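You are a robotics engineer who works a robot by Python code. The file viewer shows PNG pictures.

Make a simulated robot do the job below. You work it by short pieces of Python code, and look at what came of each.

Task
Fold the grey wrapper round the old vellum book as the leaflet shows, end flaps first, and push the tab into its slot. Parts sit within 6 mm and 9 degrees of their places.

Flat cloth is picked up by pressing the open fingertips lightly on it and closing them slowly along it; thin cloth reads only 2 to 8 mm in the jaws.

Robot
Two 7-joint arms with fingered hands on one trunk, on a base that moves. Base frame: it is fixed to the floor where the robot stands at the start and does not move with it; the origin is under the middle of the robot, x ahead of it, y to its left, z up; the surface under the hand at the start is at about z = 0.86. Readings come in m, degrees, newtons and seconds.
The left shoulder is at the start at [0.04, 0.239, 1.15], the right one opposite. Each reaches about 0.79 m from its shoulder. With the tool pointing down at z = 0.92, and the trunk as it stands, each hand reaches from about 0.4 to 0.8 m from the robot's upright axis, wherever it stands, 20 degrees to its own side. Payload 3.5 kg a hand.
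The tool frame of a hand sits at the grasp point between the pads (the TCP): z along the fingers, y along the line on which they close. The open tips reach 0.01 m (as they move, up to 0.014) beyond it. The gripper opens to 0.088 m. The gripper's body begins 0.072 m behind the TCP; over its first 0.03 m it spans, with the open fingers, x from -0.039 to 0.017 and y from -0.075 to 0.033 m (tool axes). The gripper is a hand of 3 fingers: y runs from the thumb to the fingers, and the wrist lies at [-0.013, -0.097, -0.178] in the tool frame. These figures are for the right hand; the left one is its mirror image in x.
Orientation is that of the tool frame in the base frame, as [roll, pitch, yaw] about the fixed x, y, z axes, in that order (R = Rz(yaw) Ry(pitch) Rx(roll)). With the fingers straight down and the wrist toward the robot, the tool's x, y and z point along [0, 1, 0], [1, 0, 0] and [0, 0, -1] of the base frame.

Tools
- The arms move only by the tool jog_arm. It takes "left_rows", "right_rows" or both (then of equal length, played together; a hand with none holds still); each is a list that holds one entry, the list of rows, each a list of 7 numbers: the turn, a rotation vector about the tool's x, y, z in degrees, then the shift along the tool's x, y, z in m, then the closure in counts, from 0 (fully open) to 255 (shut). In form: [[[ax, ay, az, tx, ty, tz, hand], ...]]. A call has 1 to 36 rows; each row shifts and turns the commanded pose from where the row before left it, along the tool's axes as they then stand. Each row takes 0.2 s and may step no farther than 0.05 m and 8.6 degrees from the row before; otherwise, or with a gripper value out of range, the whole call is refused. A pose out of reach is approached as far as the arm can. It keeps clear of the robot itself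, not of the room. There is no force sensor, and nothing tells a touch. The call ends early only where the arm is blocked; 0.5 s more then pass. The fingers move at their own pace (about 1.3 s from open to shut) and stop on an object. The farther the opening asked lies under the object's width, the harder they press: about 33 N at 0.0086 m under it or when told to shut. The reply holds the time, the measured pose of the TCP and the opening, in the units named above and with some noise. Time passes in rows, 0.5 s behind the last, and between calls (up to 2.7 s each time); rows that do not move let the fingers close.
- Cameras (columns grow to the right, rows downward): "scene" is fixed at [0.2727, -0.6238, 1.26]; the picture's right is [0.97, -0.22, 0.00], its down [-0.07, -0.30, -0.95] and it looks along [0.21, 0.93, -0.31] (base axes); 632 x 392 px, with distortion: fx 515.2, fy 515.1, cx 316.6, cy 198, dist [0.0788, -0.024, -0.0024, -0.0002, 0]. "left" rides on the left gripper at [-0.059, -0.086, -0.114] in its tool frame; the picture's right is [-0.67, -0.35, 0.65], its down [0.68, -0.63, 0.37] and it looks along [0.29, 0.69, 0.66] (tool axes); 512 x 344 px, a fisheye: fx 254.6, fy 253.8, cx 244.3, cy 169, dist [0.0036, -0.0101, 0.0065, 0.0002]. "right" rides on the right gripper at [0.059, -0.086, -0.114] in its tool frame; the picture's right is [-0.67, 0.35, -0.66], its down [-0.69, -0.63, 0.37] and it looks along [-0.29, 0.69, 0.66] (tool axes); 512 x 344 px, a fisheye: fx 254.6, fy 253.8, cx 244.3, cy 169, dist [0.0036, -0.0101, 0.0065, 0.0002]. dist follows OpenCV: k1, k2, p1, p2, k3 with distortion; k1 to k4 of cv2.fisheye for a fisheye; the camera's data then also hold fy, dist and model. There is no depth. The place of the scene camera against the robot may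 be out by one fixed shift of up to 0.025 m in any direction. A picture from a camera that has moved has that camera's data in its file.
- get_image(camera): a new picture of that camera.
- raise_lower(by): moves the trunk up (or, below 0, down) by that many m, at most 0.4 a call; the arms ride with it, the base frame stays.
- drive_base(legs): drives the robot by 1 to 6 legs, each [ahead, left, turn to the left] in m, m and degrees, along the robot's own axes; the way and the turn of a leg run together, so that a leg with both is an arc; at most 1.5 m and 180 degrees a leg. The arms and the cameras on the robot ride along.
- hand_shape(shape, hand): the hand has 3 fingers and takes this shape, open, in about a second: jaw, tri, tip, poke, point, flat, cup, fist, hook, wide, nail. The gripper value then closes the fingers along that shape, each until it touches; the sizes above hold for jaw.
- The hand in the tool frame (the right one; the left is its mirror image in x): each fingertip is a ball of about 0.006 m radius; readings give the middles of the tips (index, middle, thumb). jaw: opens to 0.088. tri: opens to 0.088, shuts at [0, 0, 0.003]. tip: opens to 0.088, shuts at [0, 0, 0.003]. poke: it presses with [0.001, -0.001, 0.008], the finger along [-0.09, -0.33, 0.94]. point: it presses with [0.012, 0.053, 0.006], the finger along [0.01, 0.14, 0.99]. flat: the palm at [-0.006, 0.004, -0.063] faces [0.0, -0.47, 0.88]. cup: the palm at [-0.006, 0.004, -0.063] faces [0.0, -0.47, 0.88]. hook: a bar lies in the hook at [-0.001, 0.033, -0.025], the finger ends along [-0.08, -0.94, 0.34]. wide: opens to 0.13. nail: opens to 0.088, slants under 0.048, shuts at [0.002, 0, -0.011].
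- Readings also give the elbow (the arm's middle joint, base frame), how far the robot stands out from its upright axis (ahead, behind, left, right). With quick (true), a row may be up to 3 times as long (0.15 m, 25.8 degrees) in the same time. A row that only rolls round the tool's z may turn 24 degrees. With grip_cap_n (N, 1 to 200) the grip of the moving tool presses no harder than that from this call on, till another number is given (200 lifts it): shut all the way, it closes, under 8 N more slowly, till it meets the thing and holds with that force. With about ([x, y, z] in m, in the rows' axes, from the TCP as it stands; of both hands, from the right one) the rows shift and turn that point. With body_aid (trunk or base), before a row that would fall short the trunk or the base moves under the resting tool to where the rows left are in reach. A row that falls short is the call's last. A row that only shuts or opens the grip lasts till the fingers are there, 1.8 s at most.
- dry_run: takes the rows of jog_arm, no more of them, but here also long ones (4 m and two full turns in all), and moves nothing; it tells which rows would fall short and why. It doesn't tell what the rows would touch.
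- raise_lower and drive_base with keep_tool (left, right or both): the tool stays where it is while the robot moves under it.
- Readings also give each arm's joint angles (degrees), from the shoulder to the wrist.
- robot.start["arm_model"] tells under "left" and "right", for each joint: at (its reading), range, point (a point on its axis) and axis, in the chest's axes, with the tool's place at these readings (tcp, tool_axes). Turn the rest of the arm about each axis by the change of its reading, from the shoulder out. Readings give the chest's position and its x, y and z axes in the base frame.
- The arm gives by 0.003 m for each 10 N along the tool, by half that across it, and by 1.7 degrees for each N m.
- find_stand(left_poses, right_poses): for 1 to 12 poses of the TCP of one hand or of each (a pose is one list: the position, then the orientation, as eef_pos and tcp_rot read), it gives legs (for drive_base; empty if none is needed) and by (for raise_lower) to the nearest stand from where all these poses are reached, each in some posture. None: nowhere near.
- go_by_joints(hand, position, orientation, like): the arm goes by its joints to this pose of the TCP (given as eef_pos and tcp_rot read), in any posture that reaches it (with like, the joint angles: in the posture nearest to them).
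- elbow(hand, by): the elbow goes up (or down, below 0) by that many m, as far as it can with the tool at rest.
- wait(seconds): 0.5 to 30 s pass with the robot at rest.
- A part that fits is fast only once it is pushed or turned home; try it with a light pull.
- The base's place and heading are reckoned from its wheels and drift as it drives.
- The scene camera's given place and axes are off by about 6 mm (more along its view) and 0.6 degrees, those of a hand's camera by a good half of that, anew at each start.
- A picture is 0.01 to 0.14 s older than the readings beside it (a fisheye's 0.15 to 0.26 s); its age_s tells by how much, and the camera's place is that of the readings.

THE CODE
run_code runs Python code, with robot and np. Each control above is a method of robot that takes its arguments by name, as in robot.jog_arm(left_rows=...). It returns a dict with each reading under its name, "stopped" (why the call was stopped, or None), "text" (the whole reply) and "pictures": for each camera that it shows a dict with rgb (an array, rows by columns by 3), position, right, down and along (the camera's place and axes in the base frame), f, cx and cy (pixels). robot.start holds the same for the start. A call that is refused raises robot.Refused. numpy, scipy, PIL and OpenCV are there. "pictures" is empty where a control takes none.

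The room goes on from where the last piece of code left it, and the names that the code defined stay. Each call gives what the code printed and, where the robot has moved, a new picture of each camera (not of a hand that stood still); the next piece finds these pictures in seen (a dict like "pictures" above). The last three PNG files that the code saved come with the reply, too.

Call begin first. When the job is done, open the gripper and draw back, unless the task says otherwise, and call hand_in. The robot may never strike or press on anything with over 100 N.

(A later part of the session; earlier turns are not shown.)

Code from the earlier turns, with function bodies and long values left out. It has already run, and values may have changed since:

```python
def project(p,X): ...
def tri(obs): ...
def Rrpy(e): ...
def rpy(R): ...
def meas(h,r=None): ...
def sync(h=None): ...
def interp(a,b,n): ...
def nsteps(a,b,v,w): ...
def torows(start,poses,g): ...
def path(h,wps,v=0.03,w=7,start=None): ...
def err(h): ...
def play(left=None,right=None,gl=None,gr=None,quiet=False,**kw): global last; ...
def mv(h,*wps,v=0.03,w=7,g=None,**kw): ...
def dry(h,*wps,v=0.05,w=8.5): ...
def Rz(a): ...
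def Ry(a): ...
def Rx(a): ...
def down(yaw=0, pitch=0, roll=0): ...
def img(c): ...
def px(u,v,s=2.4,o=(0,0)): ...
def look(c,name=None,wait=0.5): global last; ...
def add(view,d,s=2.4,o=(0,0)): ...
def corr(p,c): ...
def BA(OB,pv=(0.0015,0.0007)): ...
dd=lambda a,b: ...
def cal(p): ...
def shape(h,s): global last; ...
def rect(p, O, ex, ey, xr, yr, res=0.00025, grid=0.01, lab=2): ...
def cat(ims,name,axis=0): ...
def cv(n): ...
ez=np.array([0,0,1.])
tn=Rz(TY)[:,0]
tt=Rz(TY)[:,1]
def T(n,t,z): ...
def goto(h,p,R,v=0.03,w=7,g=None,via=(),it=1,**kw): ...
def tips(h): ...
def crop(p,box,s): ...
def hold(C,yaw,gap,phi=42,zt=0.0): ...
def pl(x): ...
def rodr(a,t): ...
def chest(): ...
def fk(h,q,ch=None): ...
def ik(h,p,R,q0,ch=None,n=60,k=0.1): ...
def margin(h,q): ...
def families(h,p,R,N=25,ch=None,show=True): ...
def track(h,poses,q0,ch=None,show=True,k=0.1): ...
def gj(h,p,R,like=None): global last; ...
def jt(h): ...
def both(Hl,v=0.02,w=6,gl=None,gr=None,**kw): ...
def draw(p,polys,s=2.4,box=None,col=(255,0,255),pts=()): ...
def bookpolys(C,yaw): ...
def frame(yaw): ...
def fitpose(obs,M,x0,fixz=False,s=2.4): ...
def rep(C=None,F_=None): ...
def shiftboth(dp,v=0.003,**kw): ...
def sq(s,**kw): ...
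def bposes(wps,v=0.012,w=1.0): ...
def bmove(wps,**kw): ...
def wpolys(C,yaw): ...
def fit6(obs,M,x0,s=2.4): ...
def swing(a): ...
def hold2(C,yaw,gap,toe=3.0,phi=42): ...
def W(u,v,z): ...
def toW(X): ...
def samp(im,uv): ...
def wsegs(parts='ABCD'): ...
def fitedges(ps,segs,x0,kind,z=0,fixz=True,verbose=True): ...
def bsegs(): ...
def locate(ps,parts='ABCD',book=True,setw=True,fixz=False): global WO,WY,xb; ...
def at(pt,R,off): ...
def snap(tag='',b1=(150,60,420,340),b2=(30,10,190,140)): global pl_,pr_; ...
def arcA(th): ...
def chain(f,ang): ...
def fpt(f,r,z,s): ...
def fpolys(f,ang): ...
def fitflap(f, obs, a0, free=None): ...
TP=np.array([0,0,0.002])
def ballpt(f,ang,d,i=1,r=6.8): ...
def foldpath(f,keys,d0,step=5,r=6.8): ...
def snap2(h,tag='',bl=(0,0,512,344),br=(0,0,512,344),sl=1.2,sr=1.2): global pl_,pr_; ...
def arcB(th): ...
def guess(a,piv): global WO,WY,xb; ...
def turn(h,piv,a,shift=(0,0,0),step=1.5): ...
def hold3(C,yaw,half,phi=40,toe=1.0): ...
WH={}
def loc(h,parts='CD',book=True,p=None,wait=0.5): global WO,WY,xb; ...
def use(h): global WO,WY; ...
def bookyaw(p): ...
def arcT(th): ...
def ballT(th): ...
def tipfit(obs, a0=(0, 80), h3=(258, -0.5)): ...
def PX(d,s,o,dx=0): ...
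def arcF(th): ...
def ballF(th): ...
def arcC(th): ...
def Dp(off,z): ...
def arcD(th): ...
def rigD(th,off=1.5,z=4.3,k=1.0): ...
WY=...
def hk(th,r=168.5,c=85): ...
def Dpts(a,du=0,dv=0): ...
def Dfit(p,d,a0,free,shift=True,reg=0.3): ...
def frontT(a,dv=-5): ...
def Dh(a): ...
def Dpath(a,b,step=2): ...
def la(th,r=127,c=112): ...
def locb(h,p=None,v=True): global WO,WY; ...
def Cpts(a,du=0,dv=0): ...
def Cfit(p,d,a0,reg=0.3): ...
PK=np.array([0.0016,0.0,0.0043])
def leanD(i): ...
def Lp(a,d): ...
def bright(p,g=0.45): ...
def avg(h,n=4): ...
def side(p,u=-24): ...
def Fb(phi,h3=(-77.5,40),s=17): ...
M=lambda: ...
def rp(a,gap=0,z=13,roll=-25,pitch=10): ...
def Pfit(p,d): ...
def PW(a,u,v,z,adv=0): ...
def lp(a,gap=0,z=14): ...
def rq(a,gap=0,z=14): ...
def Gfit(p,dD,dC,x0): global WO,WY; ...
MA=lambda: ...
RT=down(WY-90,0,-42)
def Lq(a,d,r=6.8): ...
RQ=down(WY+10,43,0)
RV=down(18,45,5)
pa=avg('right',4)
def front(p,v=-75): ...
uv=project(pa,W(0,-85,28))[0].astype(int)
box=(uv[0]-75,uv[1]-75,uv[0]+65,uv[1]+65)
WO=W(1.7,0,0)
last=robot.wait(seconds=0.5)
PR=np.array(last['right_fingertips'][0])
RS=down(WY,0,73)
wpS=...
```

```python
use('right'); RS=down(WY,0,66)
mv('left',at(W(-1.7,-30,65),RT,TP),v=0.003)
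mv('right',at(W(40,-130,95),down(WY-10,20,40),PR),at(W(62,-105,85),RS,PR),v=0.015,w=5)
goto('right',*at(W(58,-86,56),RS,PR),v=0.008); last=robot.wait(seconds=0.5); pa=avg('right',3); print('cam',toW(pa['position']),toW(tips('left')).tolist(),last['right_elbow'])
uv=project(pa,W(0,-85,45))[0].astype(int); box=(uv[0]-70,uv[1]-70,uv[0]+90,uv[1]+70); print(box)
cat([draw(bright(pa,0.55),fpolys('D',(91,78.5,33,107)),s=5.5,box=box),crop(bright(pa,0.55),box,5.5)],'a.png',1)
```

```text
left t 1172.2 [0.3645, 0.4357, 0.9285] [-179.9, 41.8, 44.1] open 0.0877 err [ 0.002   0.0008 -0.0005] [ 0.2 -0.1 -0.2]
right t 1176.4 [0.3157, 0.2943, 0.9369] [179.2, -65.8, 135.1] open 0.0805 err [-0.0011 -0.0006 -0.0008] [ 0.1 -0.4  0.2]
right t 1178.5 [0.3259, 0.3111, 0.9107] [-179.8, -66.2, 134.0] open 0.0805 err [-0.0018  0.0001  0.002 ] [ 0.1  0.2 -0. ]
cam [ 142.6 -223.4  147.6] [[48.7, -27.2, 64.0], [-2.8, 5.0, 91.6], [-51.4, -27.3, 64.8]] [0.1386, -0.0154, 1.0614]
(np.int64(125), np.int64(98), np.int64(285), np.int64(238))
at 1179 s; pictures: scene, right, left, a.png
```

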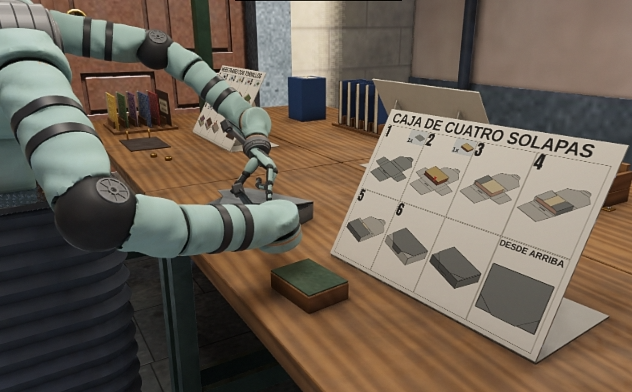

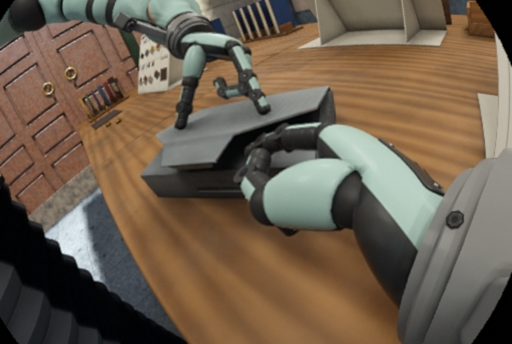

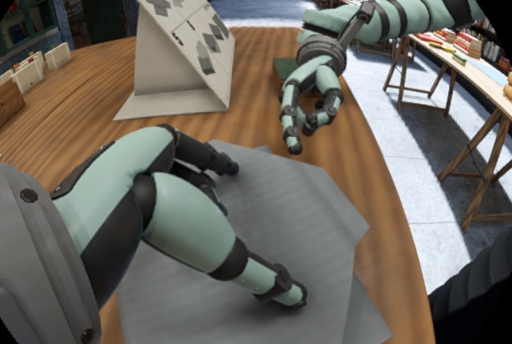

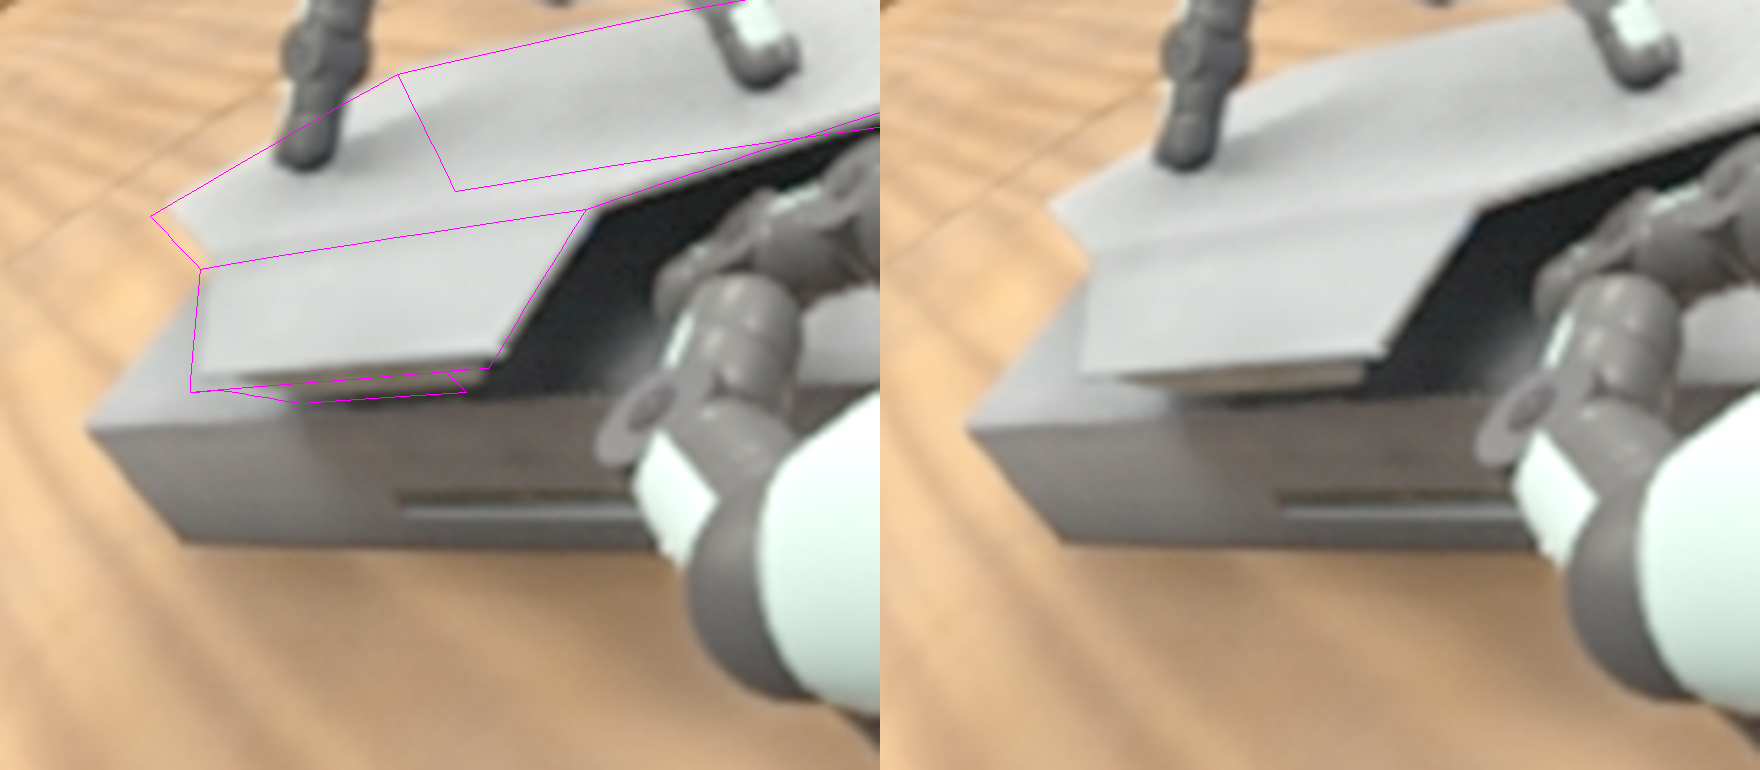

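```python
d=PX({'s-':(170,207),'h3-':(215,257),'h3+':(600,207),'h4-':(200,378),'h4+':(507,352),'e-':(308,398),'e+':(482,384)},5.5,box[:2])
aD,sh=Dfit(pa,d,(91,78.5,33,105),[1,2,3],reg=0.15)
Cfit(pa,PX({'h2-':(87,428),'h1-':(182,543)},5.5,box[:2]),(86,86))
print(toW(tips('right')).tolist())
```

```text
D [ 91.   78.8  29.4 104.9] shift [1.2 3.3] rms 0.66 [[76.3, -1.0], [75.7, 39.0], [-69.5, 65.1], [-93.4, 56.8], [-86.1, 46.0]]
C [ 84.2 207.7   3.3  -0.6] rms 0.4 [[72.5, -1.0], [76.3, 36.3], [119.2, -70.6]]
[[56.7, -87.3, 57.8], [108.1, -146.5, 59.7], [76.1, -114.9, 71.4]]
at 1179 s; pictures: none, as the robot has not moved
```

```python
use('right')
def tabview(tag=''):
    p=avg('right',2); t=toW(tips('right')); print(tag,t[0]); F_=frame(WY)
    uv=project(p,W(0,-92,52))[0].astype(int); b=(uv[0]-55,uv[1]-40,uv[0]+45,uv[1]+45); return p,b,crop(bright(p,0.55),b,6)
goto('right',*at(W(50,-79,51),RS,PR),v=0.004); mv('right',at(W(17,-79,50),RS,PR),v=0.004)
L=[tabview('in')]
for v in (-84,-88):
    mv('right',at(W(17,v,49.5),RS,PR),v=0.002,quiet=True); L.append(tabview(v))
cat([l[2] for l in L],'a.png',1)
```

```text
right t 1180.2 [0.3277, 0.3221, 0.9038] [179.8, -65.9, 134.3] open 0.0805 err [0.0006 0.0004 0.0001] [-0.  -0.1 -0.1]
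right t 1182.5 [0.3054, 0.3459, 0.9023] [179.9, -65.9, 134.1] open 0.0 err [ 0.0013  0.0006 -0.0004] [-0.  -0.1 -0.2]
in [ 17.6 -77.7  49.6]
-84 [ 15.5 -84.5  49. ]
-88 [ 15.6 -89.3  49.9]
at 1185 s; pictures: scene, right, left, a.png
```

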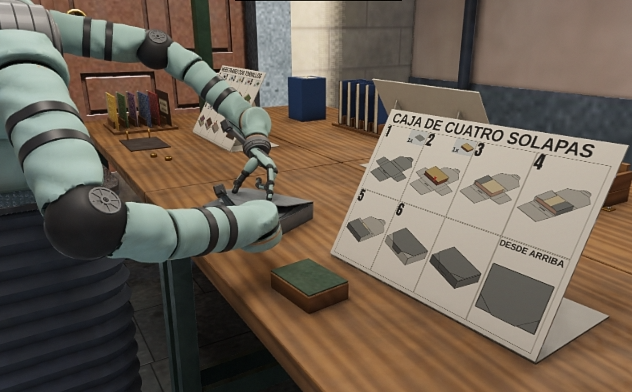

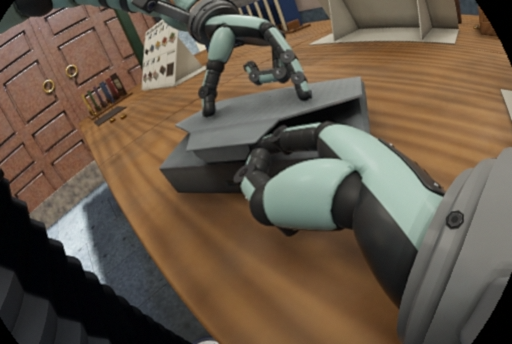

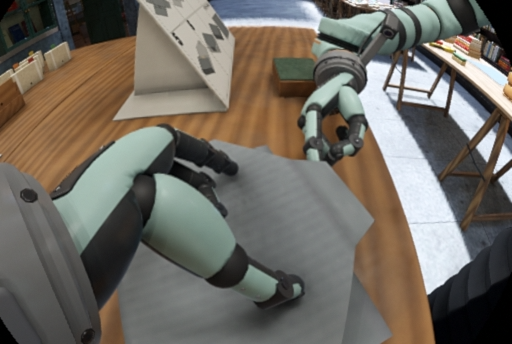

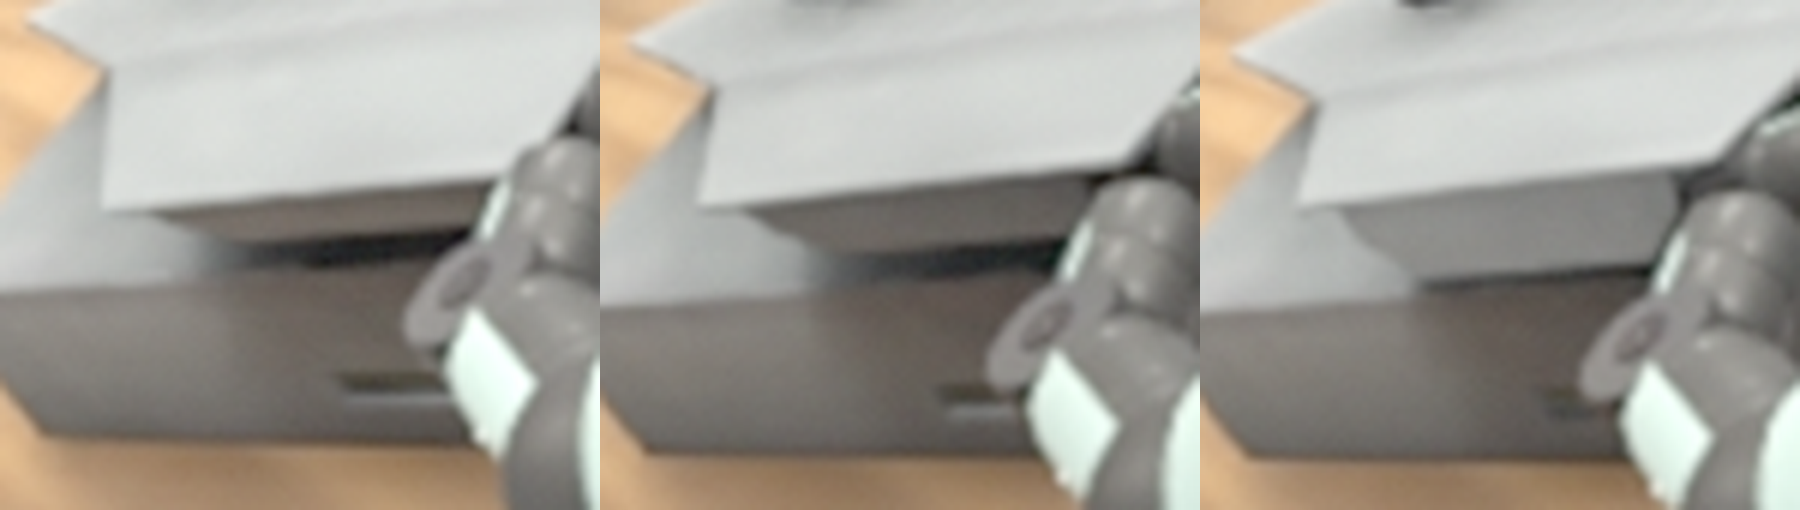

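```python
p,b,_=L[2]
Dfit(p,PX({'s-':(1232,52),'h3-':(1318,103),'h4-':(1298,207),'h4+':(1722,160),'e-':(1413,283),'e+':(1655,265)},6,b[:2],dx=1200),(91,78.5,20,80),[1,2,3],reg=0.15)
p,b,_=L[0]
Dfit(p,PX({'s-':(25,22),'h3-':(108,68),'h4-':(103,208),'e-':(243,243)},6,b[:2]),(91,78.5,30,100),[1,2,3],reg=0.15)
mv('right',at(W(17,-78,49.5),RS,PR),v=0.003,quiet=True); L2=[tabview('rest')]
cat([L[0][2],L2[0][2]],'a.png',1)
```

```text
D [91.  78.  17.7 80.7] shift [1.4 0.5] rms 0.73 [[73.5, -1.0], [72.8, 39.0], [-72.0, 67.2], [-97.1, 64.2], [-97.7, 51.2]]
D [91.  77.  30.8 99.4] shift [-0.6  2.4] rms 0.44 [[75.4, -1.0], [74.7, 39.0], [-69.6, 69.6], [-93.5, 61.4], [-87.4, 49.9]]
rest [ 18.8 -79.6  49.6]
at 1188 s; pictures: scene, right, a.png
```

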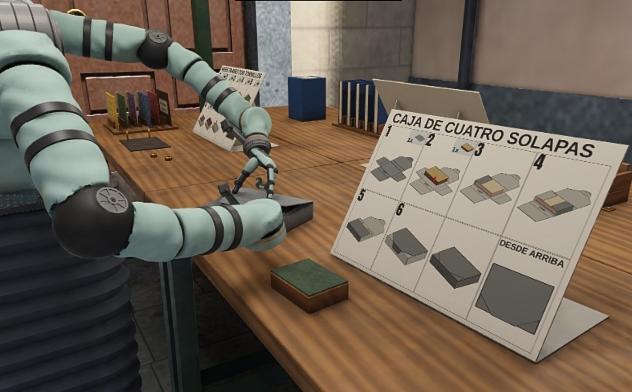

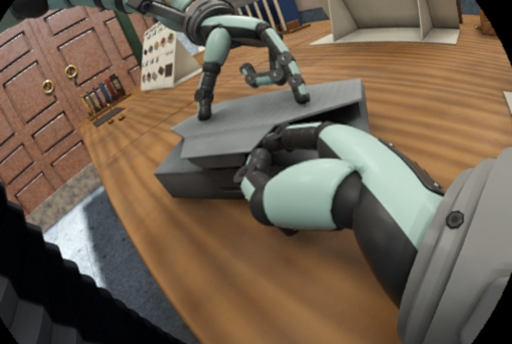

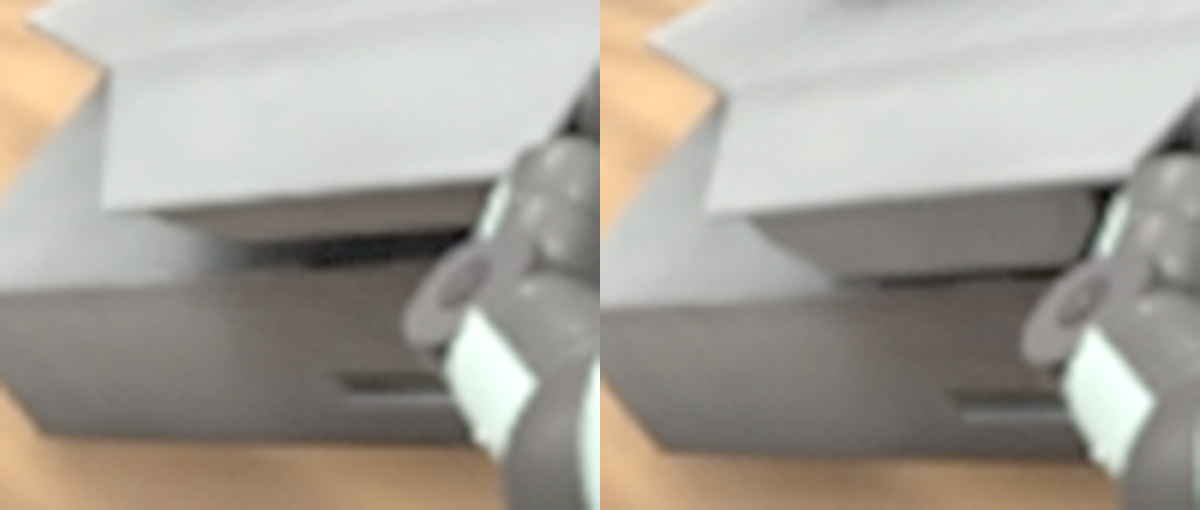

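```python
p,b,_=L2[0]
Dfit(p,PX({'s-':(647,42),'h3-':(727,97),'h4-':(705,215),'e-':(845,281),'e+':(1075,262)},6,b[:2],dx=600),(91,78.5,20,85),[1,2,3],reg=0.15)
mv('right',at(W(58,-80,52),RS,PR),v=0.006); goto('right',*at(W(58,-86,56),RS,PR),v=0.008); last=robot.wait(seconds=0.5); pa=avg('right',3)
uv=project(pa,W(0,-85,45))[0].astype(int); box=(uv[0]-70,uv[1]-70,uv[0]+90,uv[1]+70); print(box)
cat([draw(bright(pa,0.55),fpolys('D',(91,78.5,22,88)),s=5.5,box=box),crop(bright(pa,0.55),box,5.5)],'a.png',1)
```

```text
D [91.  78.9 18.8 92.4] shift [1.2 3.1] rms 0.74 [[76.1, -1.0], [75.4, 39.0], [-69.8, 64.8], [-94.8, 61.0], [-92.3, 48.2]]
right t 1192.2 [0.3326, 0.3157, 0.9037] [179.9, -65.8, 134.2] open 0.0001 err [ 0.0006  0.0005 -0.001 ] [-0.1 -0.2 -0.1]
right t 1193.5 [0.3293, 0.3111, 0.9092] [-179.8, -66.4, 134.4] open 0.0001 err [0.0016 0.0001 0.0005] [0.2 0.3 0.4]
(np.int64(123), np.int64(98), np.int64(283), np.int64(238))
at 1194 s; pictures: scene, right, a.png
```

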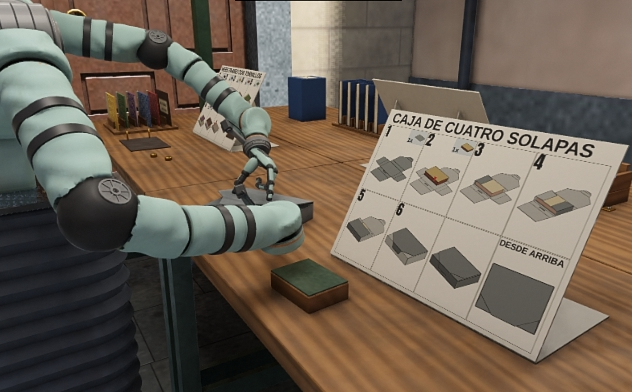

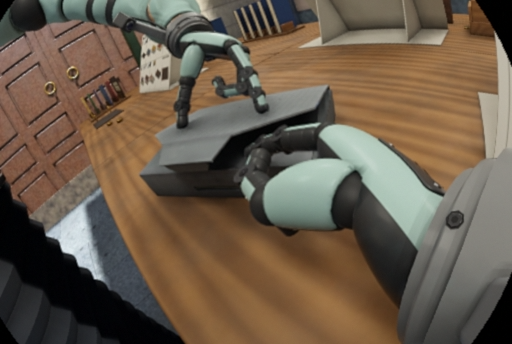

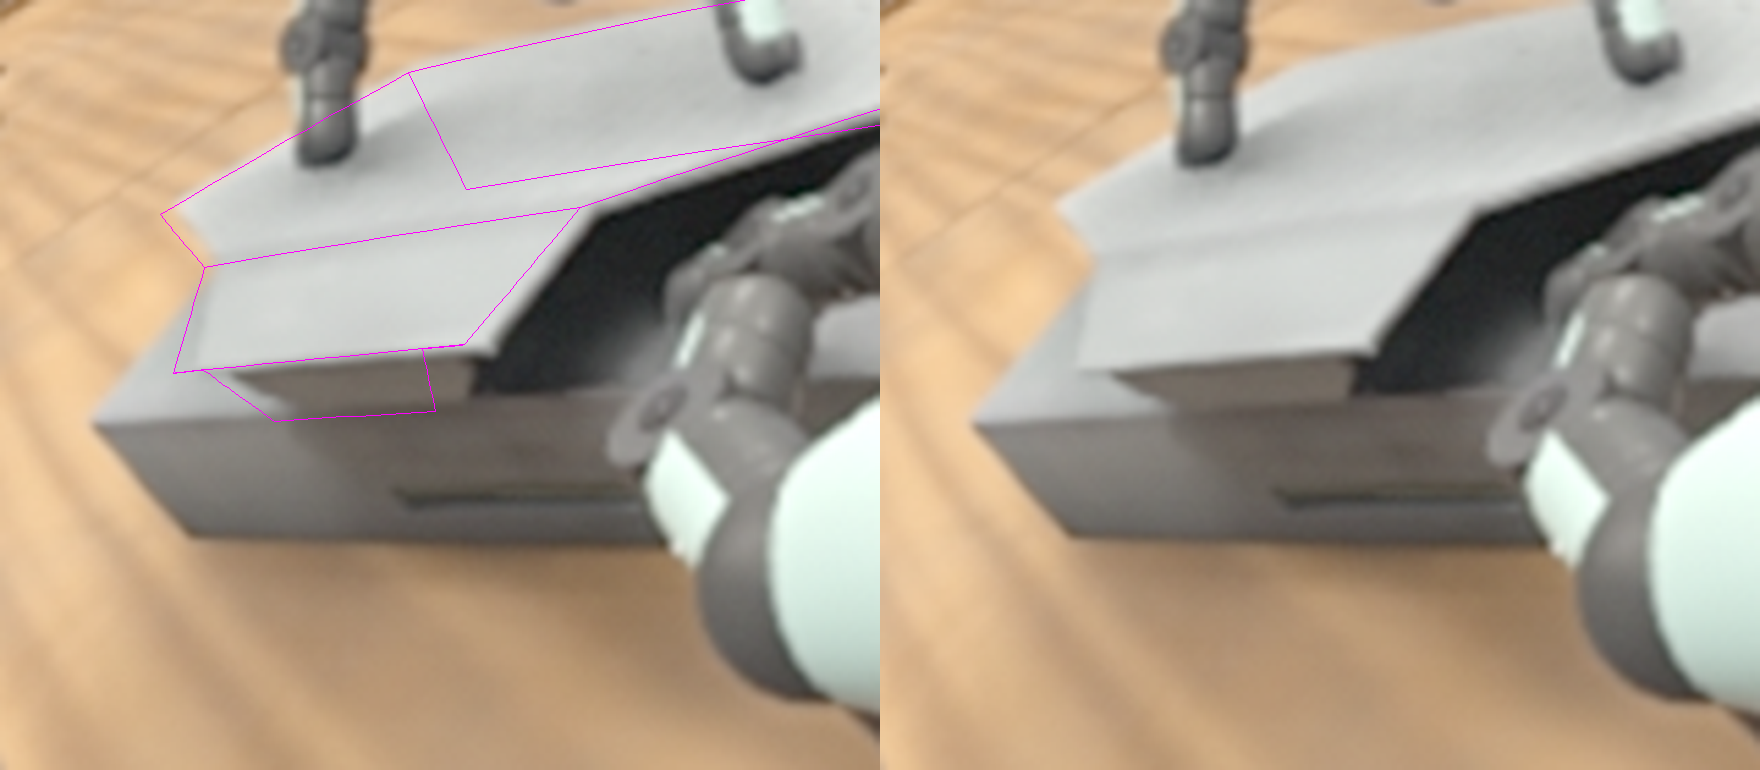

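```python
d=PX({'s-':(178,207),'h3-':(220,256),'h3+':(597,209),'h4-':(198,372),'h4+':(494,352),'e-':(305,412),'e+':(468,402)},5.5,box[:2])
aD,sh=Dfit(pa,d,(91,78.5,25,95),[1,2,3],reg=0.15)
```

```text
D [91.  79.1 26.7 92.5] shift [0.8 3.5] rms 0.59 [[76.5, -1.0], [75.8, 39.0], [-69.5, 64.5], [-93.7, 57.2], [-89.4, 44.9]]
at 1194 s; pictures: none, as the robot has not moved
```

```python
use('right')
mv('right',at(W(62,-105,62),RS,PR),v=0.01)
mv('left',at(W(-1.7,-32,56),RT,TP),v=0.003); print(toW(tips('left')).tolist())
mv('left',at(W(-1.7,-33,51),RT,TP),at(W(-1.7,-33,47.5),RT,TP),v=0.002); print(toW(tips('left')).tolist())
RBw=down(WY,0,55)
mv('right',at(W(125,-105,70),RBw,PR),v=0.012,w=4); last=robot.wait(seconds=0.5); pa=avg('right',3); print('cam',toW(pa['position']))
for q in (at(W(118,-55,28),RBw,PR),):
    p,R=q
    for nm,o in (('wrist',[-.013,-.097,-.178]),('bodyF',[-.039,.033,-.102]),('bodyB',[-.039,-.075,-.102]),('knuckle',[0,.062,-.07])):
        X=p+R@np.array(o); print(nm,toW(X),'n,t',(X@tn).round(3),(X@tt).round(3))
cat([draw(bright(pa,0.6),M(),s=3.6,box=(90,70,350,280)),crop(bright(pa,0.6),(90,70,350,280),3.6)],'a.png',1)
```

```text
right t 1197.3 [0.3166, 0.2934, 0.9152] [-179.6, -66.2, 134.2] open 0.0001 err [-0.0002 -0.0015  0.0005] [0.  0.3 0.4]
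left t 1198.7 [0.3617, 0.4327, 0.9194] [-179.8, 41.8, 44.2] open 0.0714 err [ 0.0006 -0.0008 -0.0006] [ 0.2 -0.  -0.1]
[[47.9, -32.7, 55.6], [-3.3, 0.8, 82.5], [-47.0, -31.8, 56.4]]
left t 1200.4 [0.3629, 0.434, 0.9101] [-179.8, 41.8, 44.2] open 0.0706 err [ 0.0025  0.0012 -0.0014] [ 0.2 -0.  -0.1]
[[47.8, -31.0, 46.3], [-3.4, 2.6, 73.2], [-44.5, -30.6, 47.3]]
right t 1202.0 [0.3633, 0.2466, 0.9246] [-179.9, -55.3, 134.5] open 0.0001 err [ 0.0013 -0.0019  0.0008] [0.2 0.3 0.4]
cam [ 195.5 -242.4  176.7]
wrist [ 277.8 -206.   110.7] n,t 0.444 -0.023
bodyF [230.5 -76.   45.9] n,t 0.538 0.078
bodyB [ 230.5 -184.    45.9] n,t 0.442 0.029
knuckle [181.9 -47.   59.5] n,t 0.542 0.134
at 1203 s; pictures: scene, right, left, a.png
```

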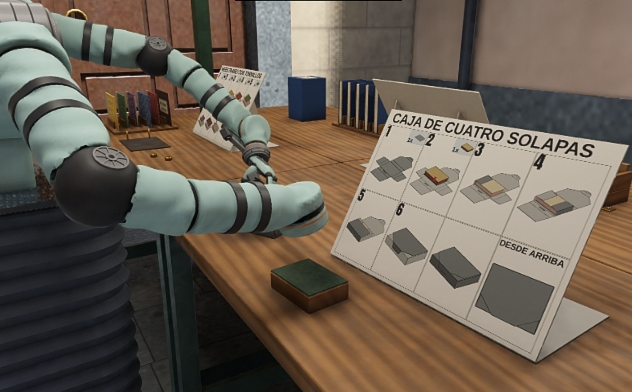

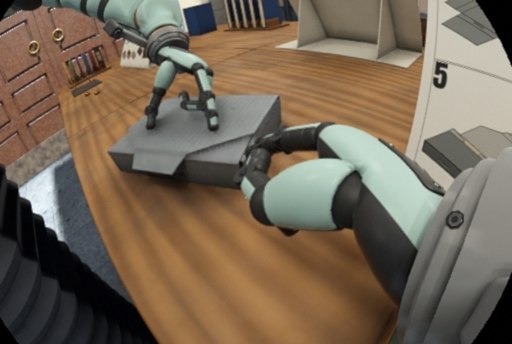

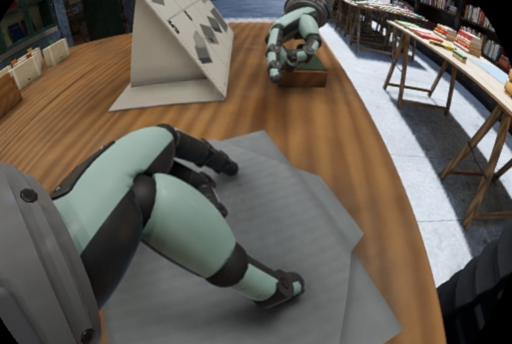

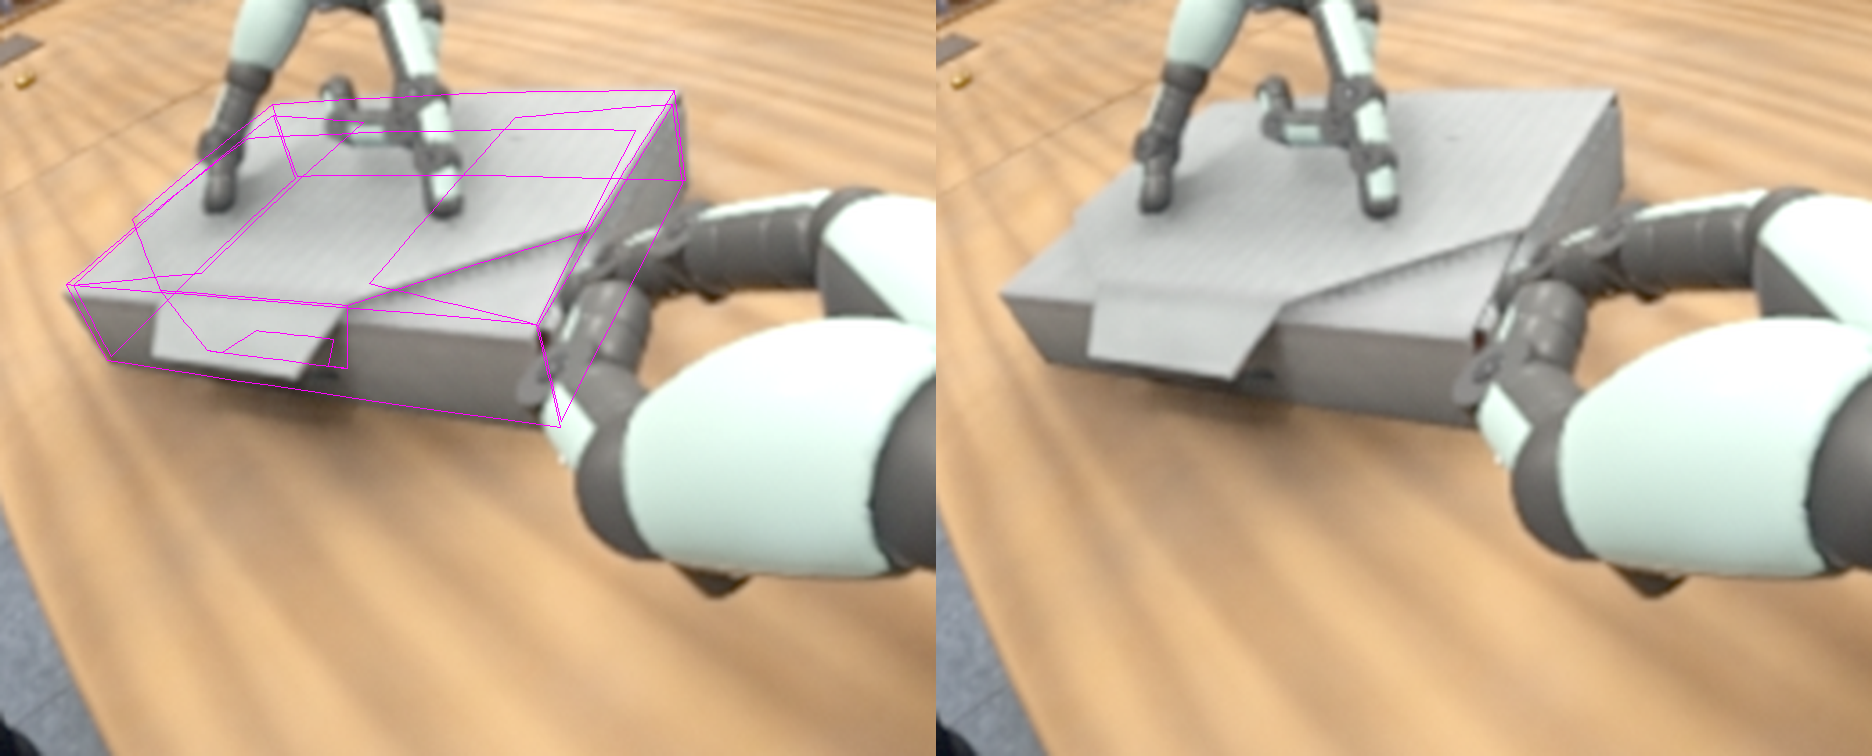

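```python
use('right'); RBw=down(WY-6,0,55)
mv('right',at(W(122,-80,40),RBw,PR),v=0.01); goto('right',*at(W(116,-56,27),RBw,PR),v=0.008)
def bview(tag):
    p=cal(look('left',wait=0.3)); print(tag,toW(tips('right'))[0],(err('right')[0]@frame(WY)*1000).round(1)); return crop(bright(p,0.7),(215,105,305,175),5)
L=[bview('before')]
for u in (108,105.5,103.5):
    mv('right',at(W(u,-56,27),RBw,PR),v=0.0015,quiet=True); L.append(bview(u))
last=robot.wait(seconds=1); mv('right',at(W(116,-58,28),RBw,PR),v=0.003,quiet=True); L.append(bview('after'))
cat(L[:2]+L[3:],'a.png',1)
mv('right',at(W(122,-100,60),RBw,PR),v=0.01)
```

```text
right t 1205.9 [0.3752, 0.2724, 0.8936] [-179.7, -55.3, 128.7] open 0.0001 err [ 0.0016  0.0005 -0.0002] [0.1 0.3 0.8]
right t 1207.8 [0.3863, 0.2948, 0.881] [179.4, -54.8, 128.3] open 0.0001 err [-0.0003  0.0019  0.0002] [ 0.1 -0.4 -0.4]
Traceback (most recent call last):
  File "code193", line 5, in <module>
    L=[bview('before')]
       ~~~~~^^^^^^^^^^
  File "code193", line 4, in bview
    p=cal(look('left',wait=0.3)); print(tag,toW(tips('right'))[0],(err('right')[0]@frame(WY)*1000).round(1)); return crop(bright(p,0.7),(215,105,305,175),5)
          ~~~~^^^^^^^^^^^^^^^^^
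  File "code8", line 7, in look
    if wait: last=robot.wait(seconds=wait)
                  ~~~~~~~~~~^^^^^^^^^^^^^^
Refused: 0.3 is not a number from 0.5 to 30
at 1208 s; pictures: scene, right
```

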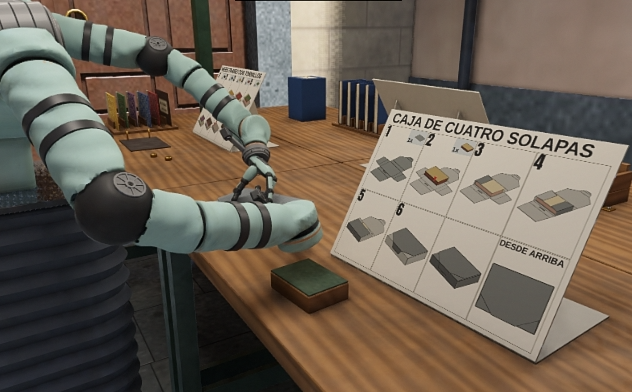

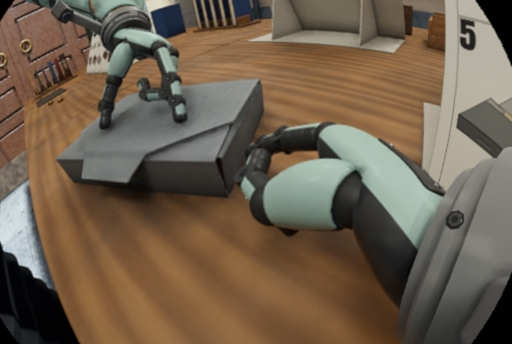

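```python
def bview(tag):
    p=cal(look('right',wait=0.5)); print(tag,toW(tips('right'))[0],(err('right')[0]@frame(WY)*1000).round(1)); return crop(bright(p,0.6),(195,70,290,210),4.6)
L=[bview('before')]
for u in (108,105.5,103.5):
    mv('right',at(W(u,-56,27),RBw,PR),v=0.0015,quiet=True); L.append(bview(u))
last=robot.wait(seconds=1); mv('right',at(W(116,-56,27),RBw,PR),v=0.003,quiet=True); L.append(bview('after'))
cat(L[:1]+L[2:],'a.png',1)
```

```text
before [115.  -56.1  28. ] [-1.4  1.   0.3]
108 [107.3 -55.7  27.9] [-1.2  1.4  0.2]
105.5 [105.3 -55.4  27.1] [-0.6  1.7 -0.6]
103.5 [103.6 -55.6  27.8] [-0.2  1.5  0.1]
after [114.5 -57.4  28.3] [-1.6  0.2 -0.1]
at 1219 s; pictures: scene, a.png
```

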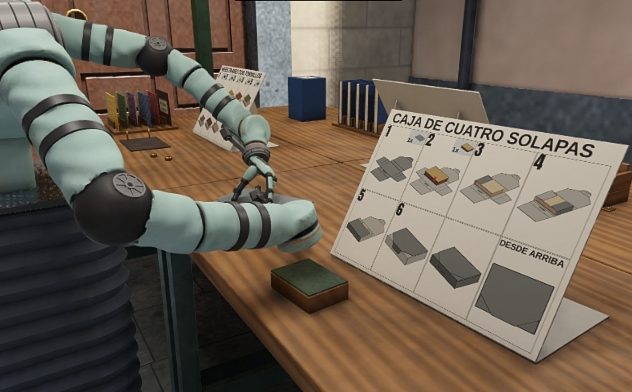

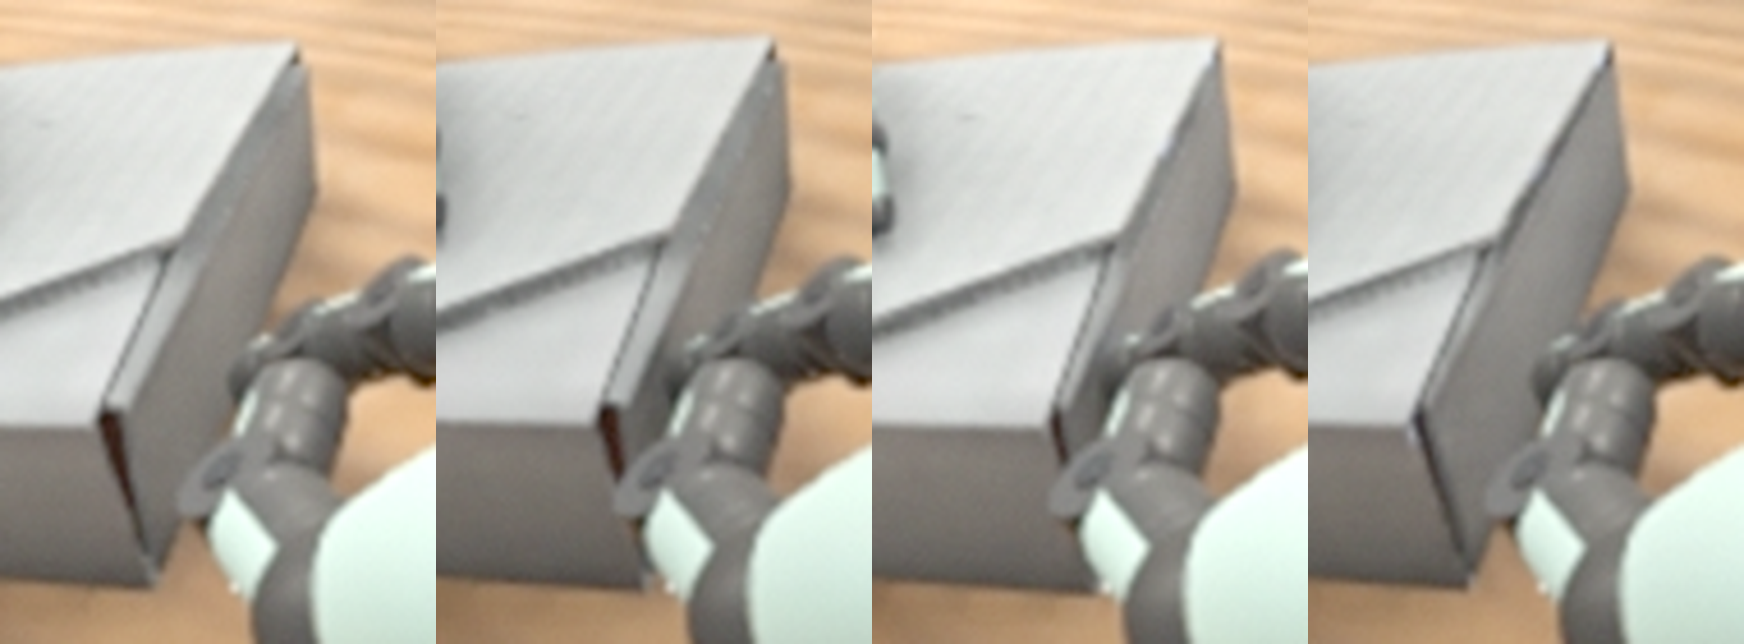

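```python
use('right')
mv('right',at(W(120,-110,60),RBw,PR),at(W(70,-130,85),down(WY-15,20,30),PR),v=0.015,w=5)
shape('right','poke'); last=robot.wait(seconds=0.5); print(last['right_fingertips'][0]); PK=np.array([0.002,0.0,0.0025])
mv('right',at(W(62,-120,50),RV,PK),v=0.012,w=5); goto('right',*at(W(62,-95,26),RV,PK),v=0.008)
def cview(tag):
    p=cal(look('left',wait=0.5)); print(tag,toW(tips('right'))[0],(err('right')[0]@frame(WY)*1000).round(1)); return crop(bright(p,0.7),(230,110,420,344),2.4)
L=[cview('before')]
for v in (-84,-81.5,-79.5):
    mv('right',at(W(62,v,26),RV,PK),v=0.0015,quiet=True); L.append(cview(v))
cat(L,'a.png',1)
```

```text
right t 1223.6 [0.2937, 0.2893, 0.9259] [159.9, -30.3, 119.3] open 0.0 err [-0.0019  0.0016 -0.0005] [0.3 0.1 0.1]
right poke 0.0 [[0.0017, 0.0074, 0.0045], [-0.0078, -0.003, -0.0361], [0.0093, 0.0025, -0.0321]]
[0.0021, 0.0, 0.0019]
right t 1228.0 [0.3406, 0.3231, 0.9148] [134.7, -4.9, 108.0] open 0.0 err [0.0002 0.0001 0.0007] [-0.  -0.3 -0. ]
right t 1230.0 [0.3574, 0.3402, 0.8904] [134.7, -4.9, 108.0] open 0.0 err [-0.001  -0.0002  0.0003] [-0.  -0.3 -0. ]
before [ 61.  -97.4  25.6] [-0.6 -0.8  0.2]
-84 [ 62.  -86.5  25.5] [ 0.4 -0.8  0.1]
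-81.5 [ 61.3 -84.3  25. ] [-0.3 -1.1 -0.4]
-79.5 [ 62.6 -80.7  26.9] [-1.2 -2.4  0. ]
at 1236 s; pictures: scene, right, a.png
```

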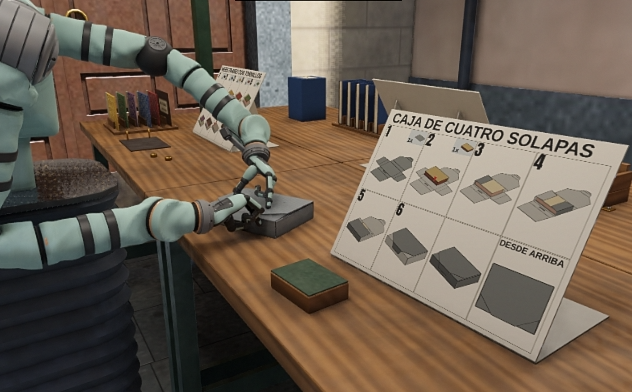

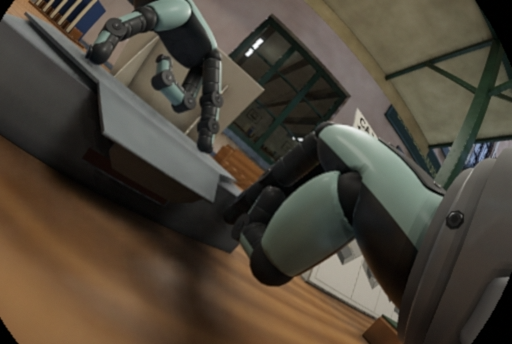

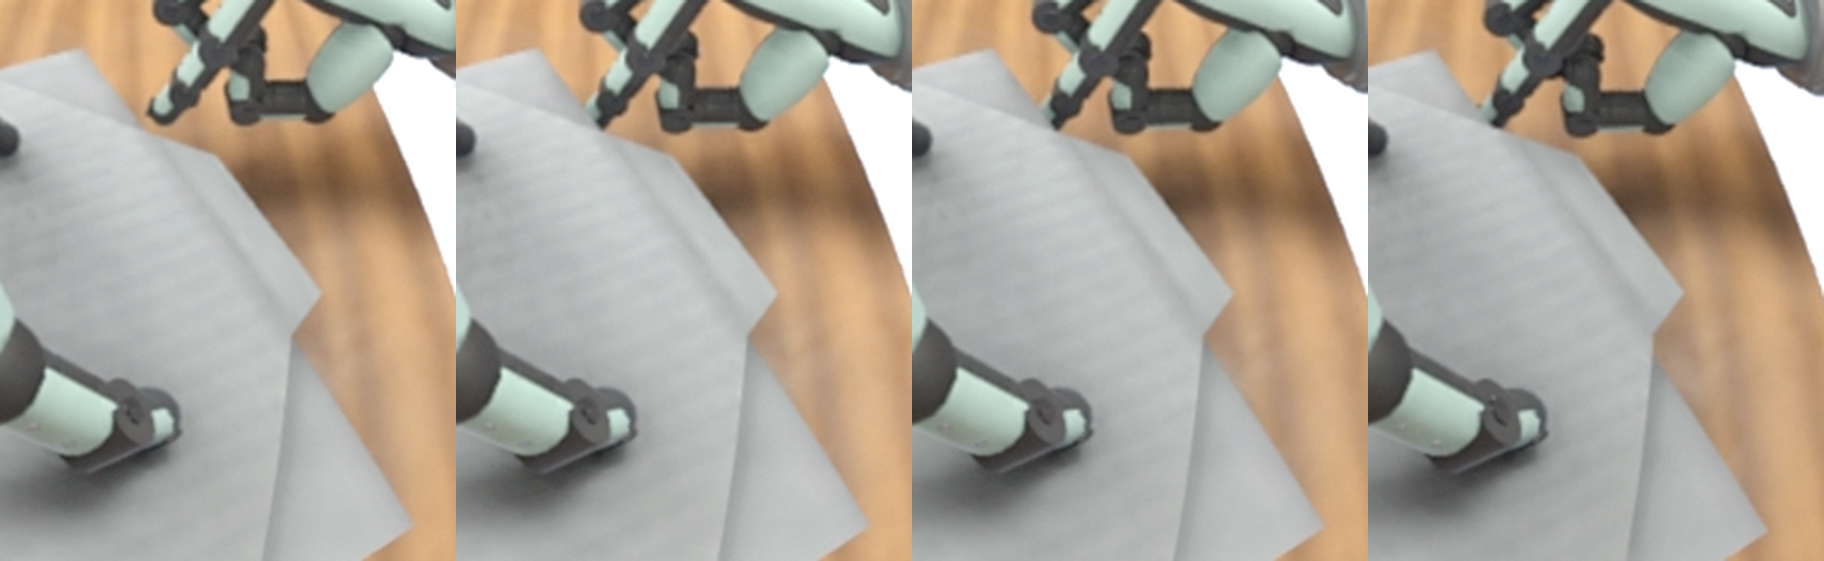

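```python
use('right')
mv('right',at(W(62,-78,26),RV,PK),v=0.0015,quiet=True); L=[cview('in')]
mv('left',at(W(-1.7,-35,47.5),RT,TP),v=0.0015); L.append(cview('drag'))
mv('right',at(W(62,-92,27),RV,PK),v=0.004,quiet=True); L.append(cview('off'))
mv('right',at(W(60,-120,28),RV,PK),v=0.01,quiet=True); goto('right',*at(W(25,-128,28),RV,PK),v=0.012)
last=robot.wait(seconds=0.5); pa=avg('right',4); print('cam',toW(pa['position']),toW(tips('left')).tolist())
cat(L,'b.png',1); front(pa).save('a.png')
```

```text
in [ 61.5 -79.9  26.7] [-0.6 -2.1 -0.2]
left t 1239.7 [0.3609, 0.4329, 0.9105] [-179.8, 41.8, 44.2] open 0.0712 err [ 0.002   0.0015 -0.001 ] [ 0.2 -0.  -0.1]
drag [ 61.5 -79.9  26.7] [-0.6 -2.1 -0.2]
off [ 62.3 -93.4  29.1] [ 0.2 -1.6  1.2]
right t 1244.6 [0.3102, 0.3451, 0.8906] [134.7, -5.0, 108.0] open 0.0 err [ 0.0013  0.0012 -0.0015] [ 0.1 -0.3 -0. ]
cam [ -88.9 -229.4   54.8] [[47.1, -33.3, 46.8], [-4.1, 0.2, 73.7], [-47.8, -32.2, 48.1]]
at 1245 s; pictures: scene, right, b.png, a.png
```

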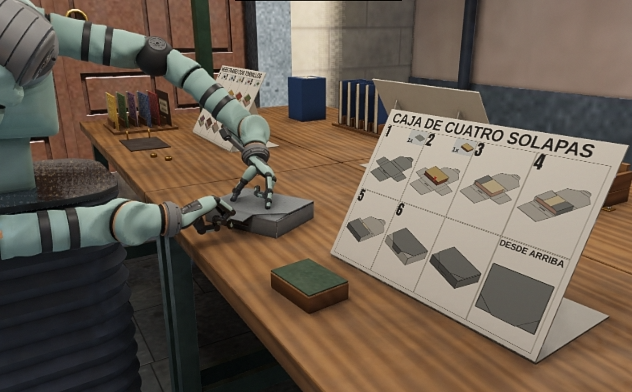

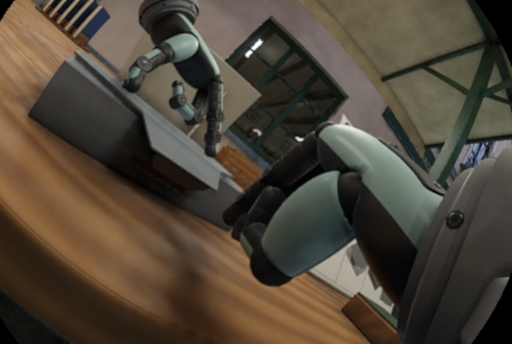

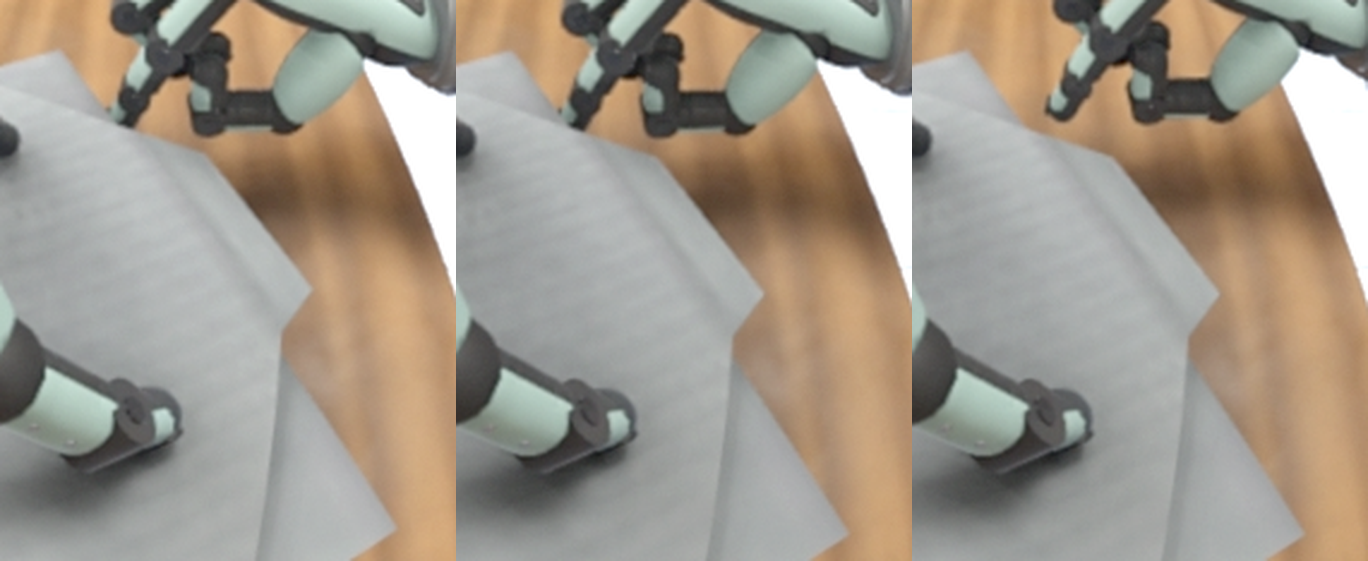

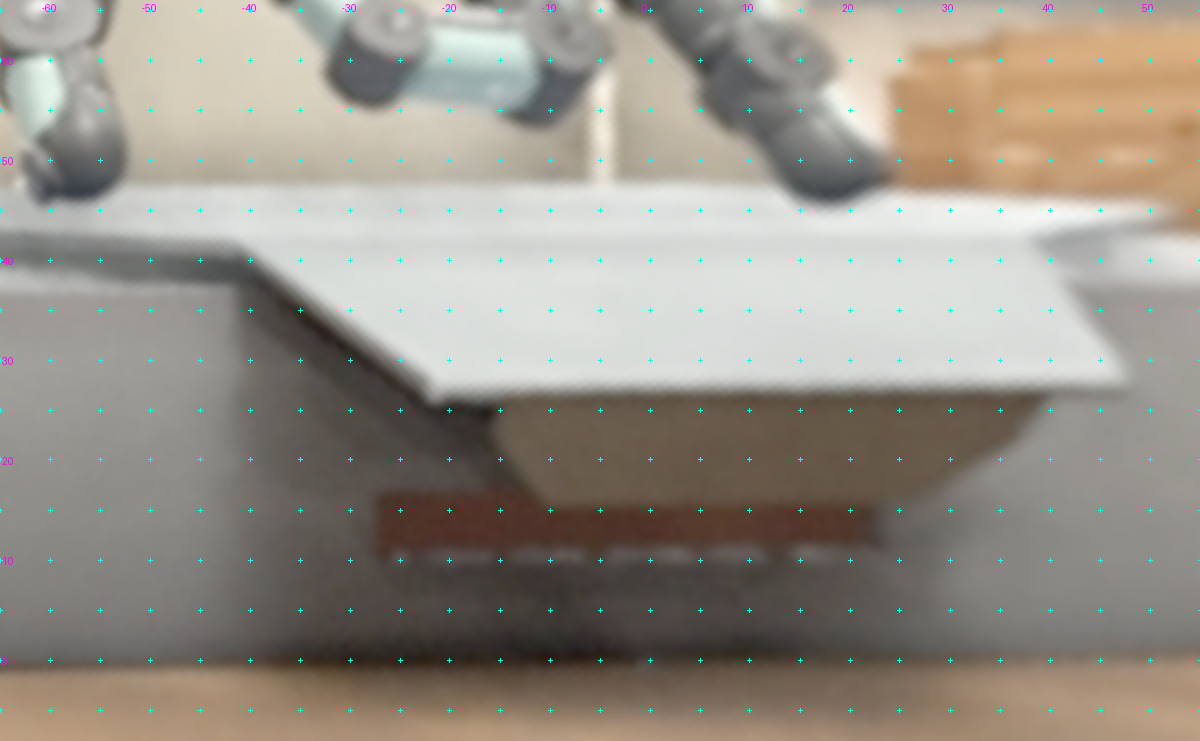

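```python
use('right')
def Fb(phi,h3=(-72.5,40.5),r=6.8):
    t=np.radians(phi); s=21-4*(phi-30)/60; return at(W(1,h3[0]-s*np.cos(t)-r*np.sin(t),h3[1]-s*np.sin(t)+r*np.cos(t)-1),RV,PK)
goto('right',*Fb(30,r=14),via=[at(W(5,-112,48),RV,PK)],v=0.008)
mv('right',Fb(30),*[Fb(f) for f in range(35,61,5)],v=0.002); p1=avg('right',3); print(toW(tips('right'))[0])
mv('right',*[Fb(f) for f in range(65,76,5)],v=0.0015); p2=avg('right',3); print(toW(tips('right'))[0],toW(tips('left')).tolist())
def front2(p,v=-72): F_=frame(WY); return rect(bright(p,0.5),W(0,v,0),F_[:,0],ez,(-0.055,0.02),(-0.005,0.05),res=0.00009,grid=0.005)
cat([front2(p1),front2(p2)],'a.png',1)
```

```text
right t 1251.0 [0.3136, 0.3806, 0.9034] [135.0, -4.9, 107.9] open 0.0 err [-0.0003 -0.0017 -0.0018] [-0.1 -0.  -0.1]
right t 1253.3 [0.3203, 0.3881, 0.8912] [135.0, -4.9, 107.9] open 0.0 err [-0.0006 -0.001   0.0007] [-0.1 -0.  -0.1]
[  1.5 -90.1  27.3]
right t 1255.0 [0.3246, 0.3925, 0.8868] [135.0, -4.9, 107.9] open 0.0 err [ 0.0007  0.0005 -0.0012] [-0.1 -0.  -0.1]
[  0.7 -84.6  22.4] [[47.1, -33.5, 46.8], [-4.1, 0.1, 73.6], [-52.1, -32.3, 47.4]]
at 1255 s; pictures: scene, right, left, a.png
```

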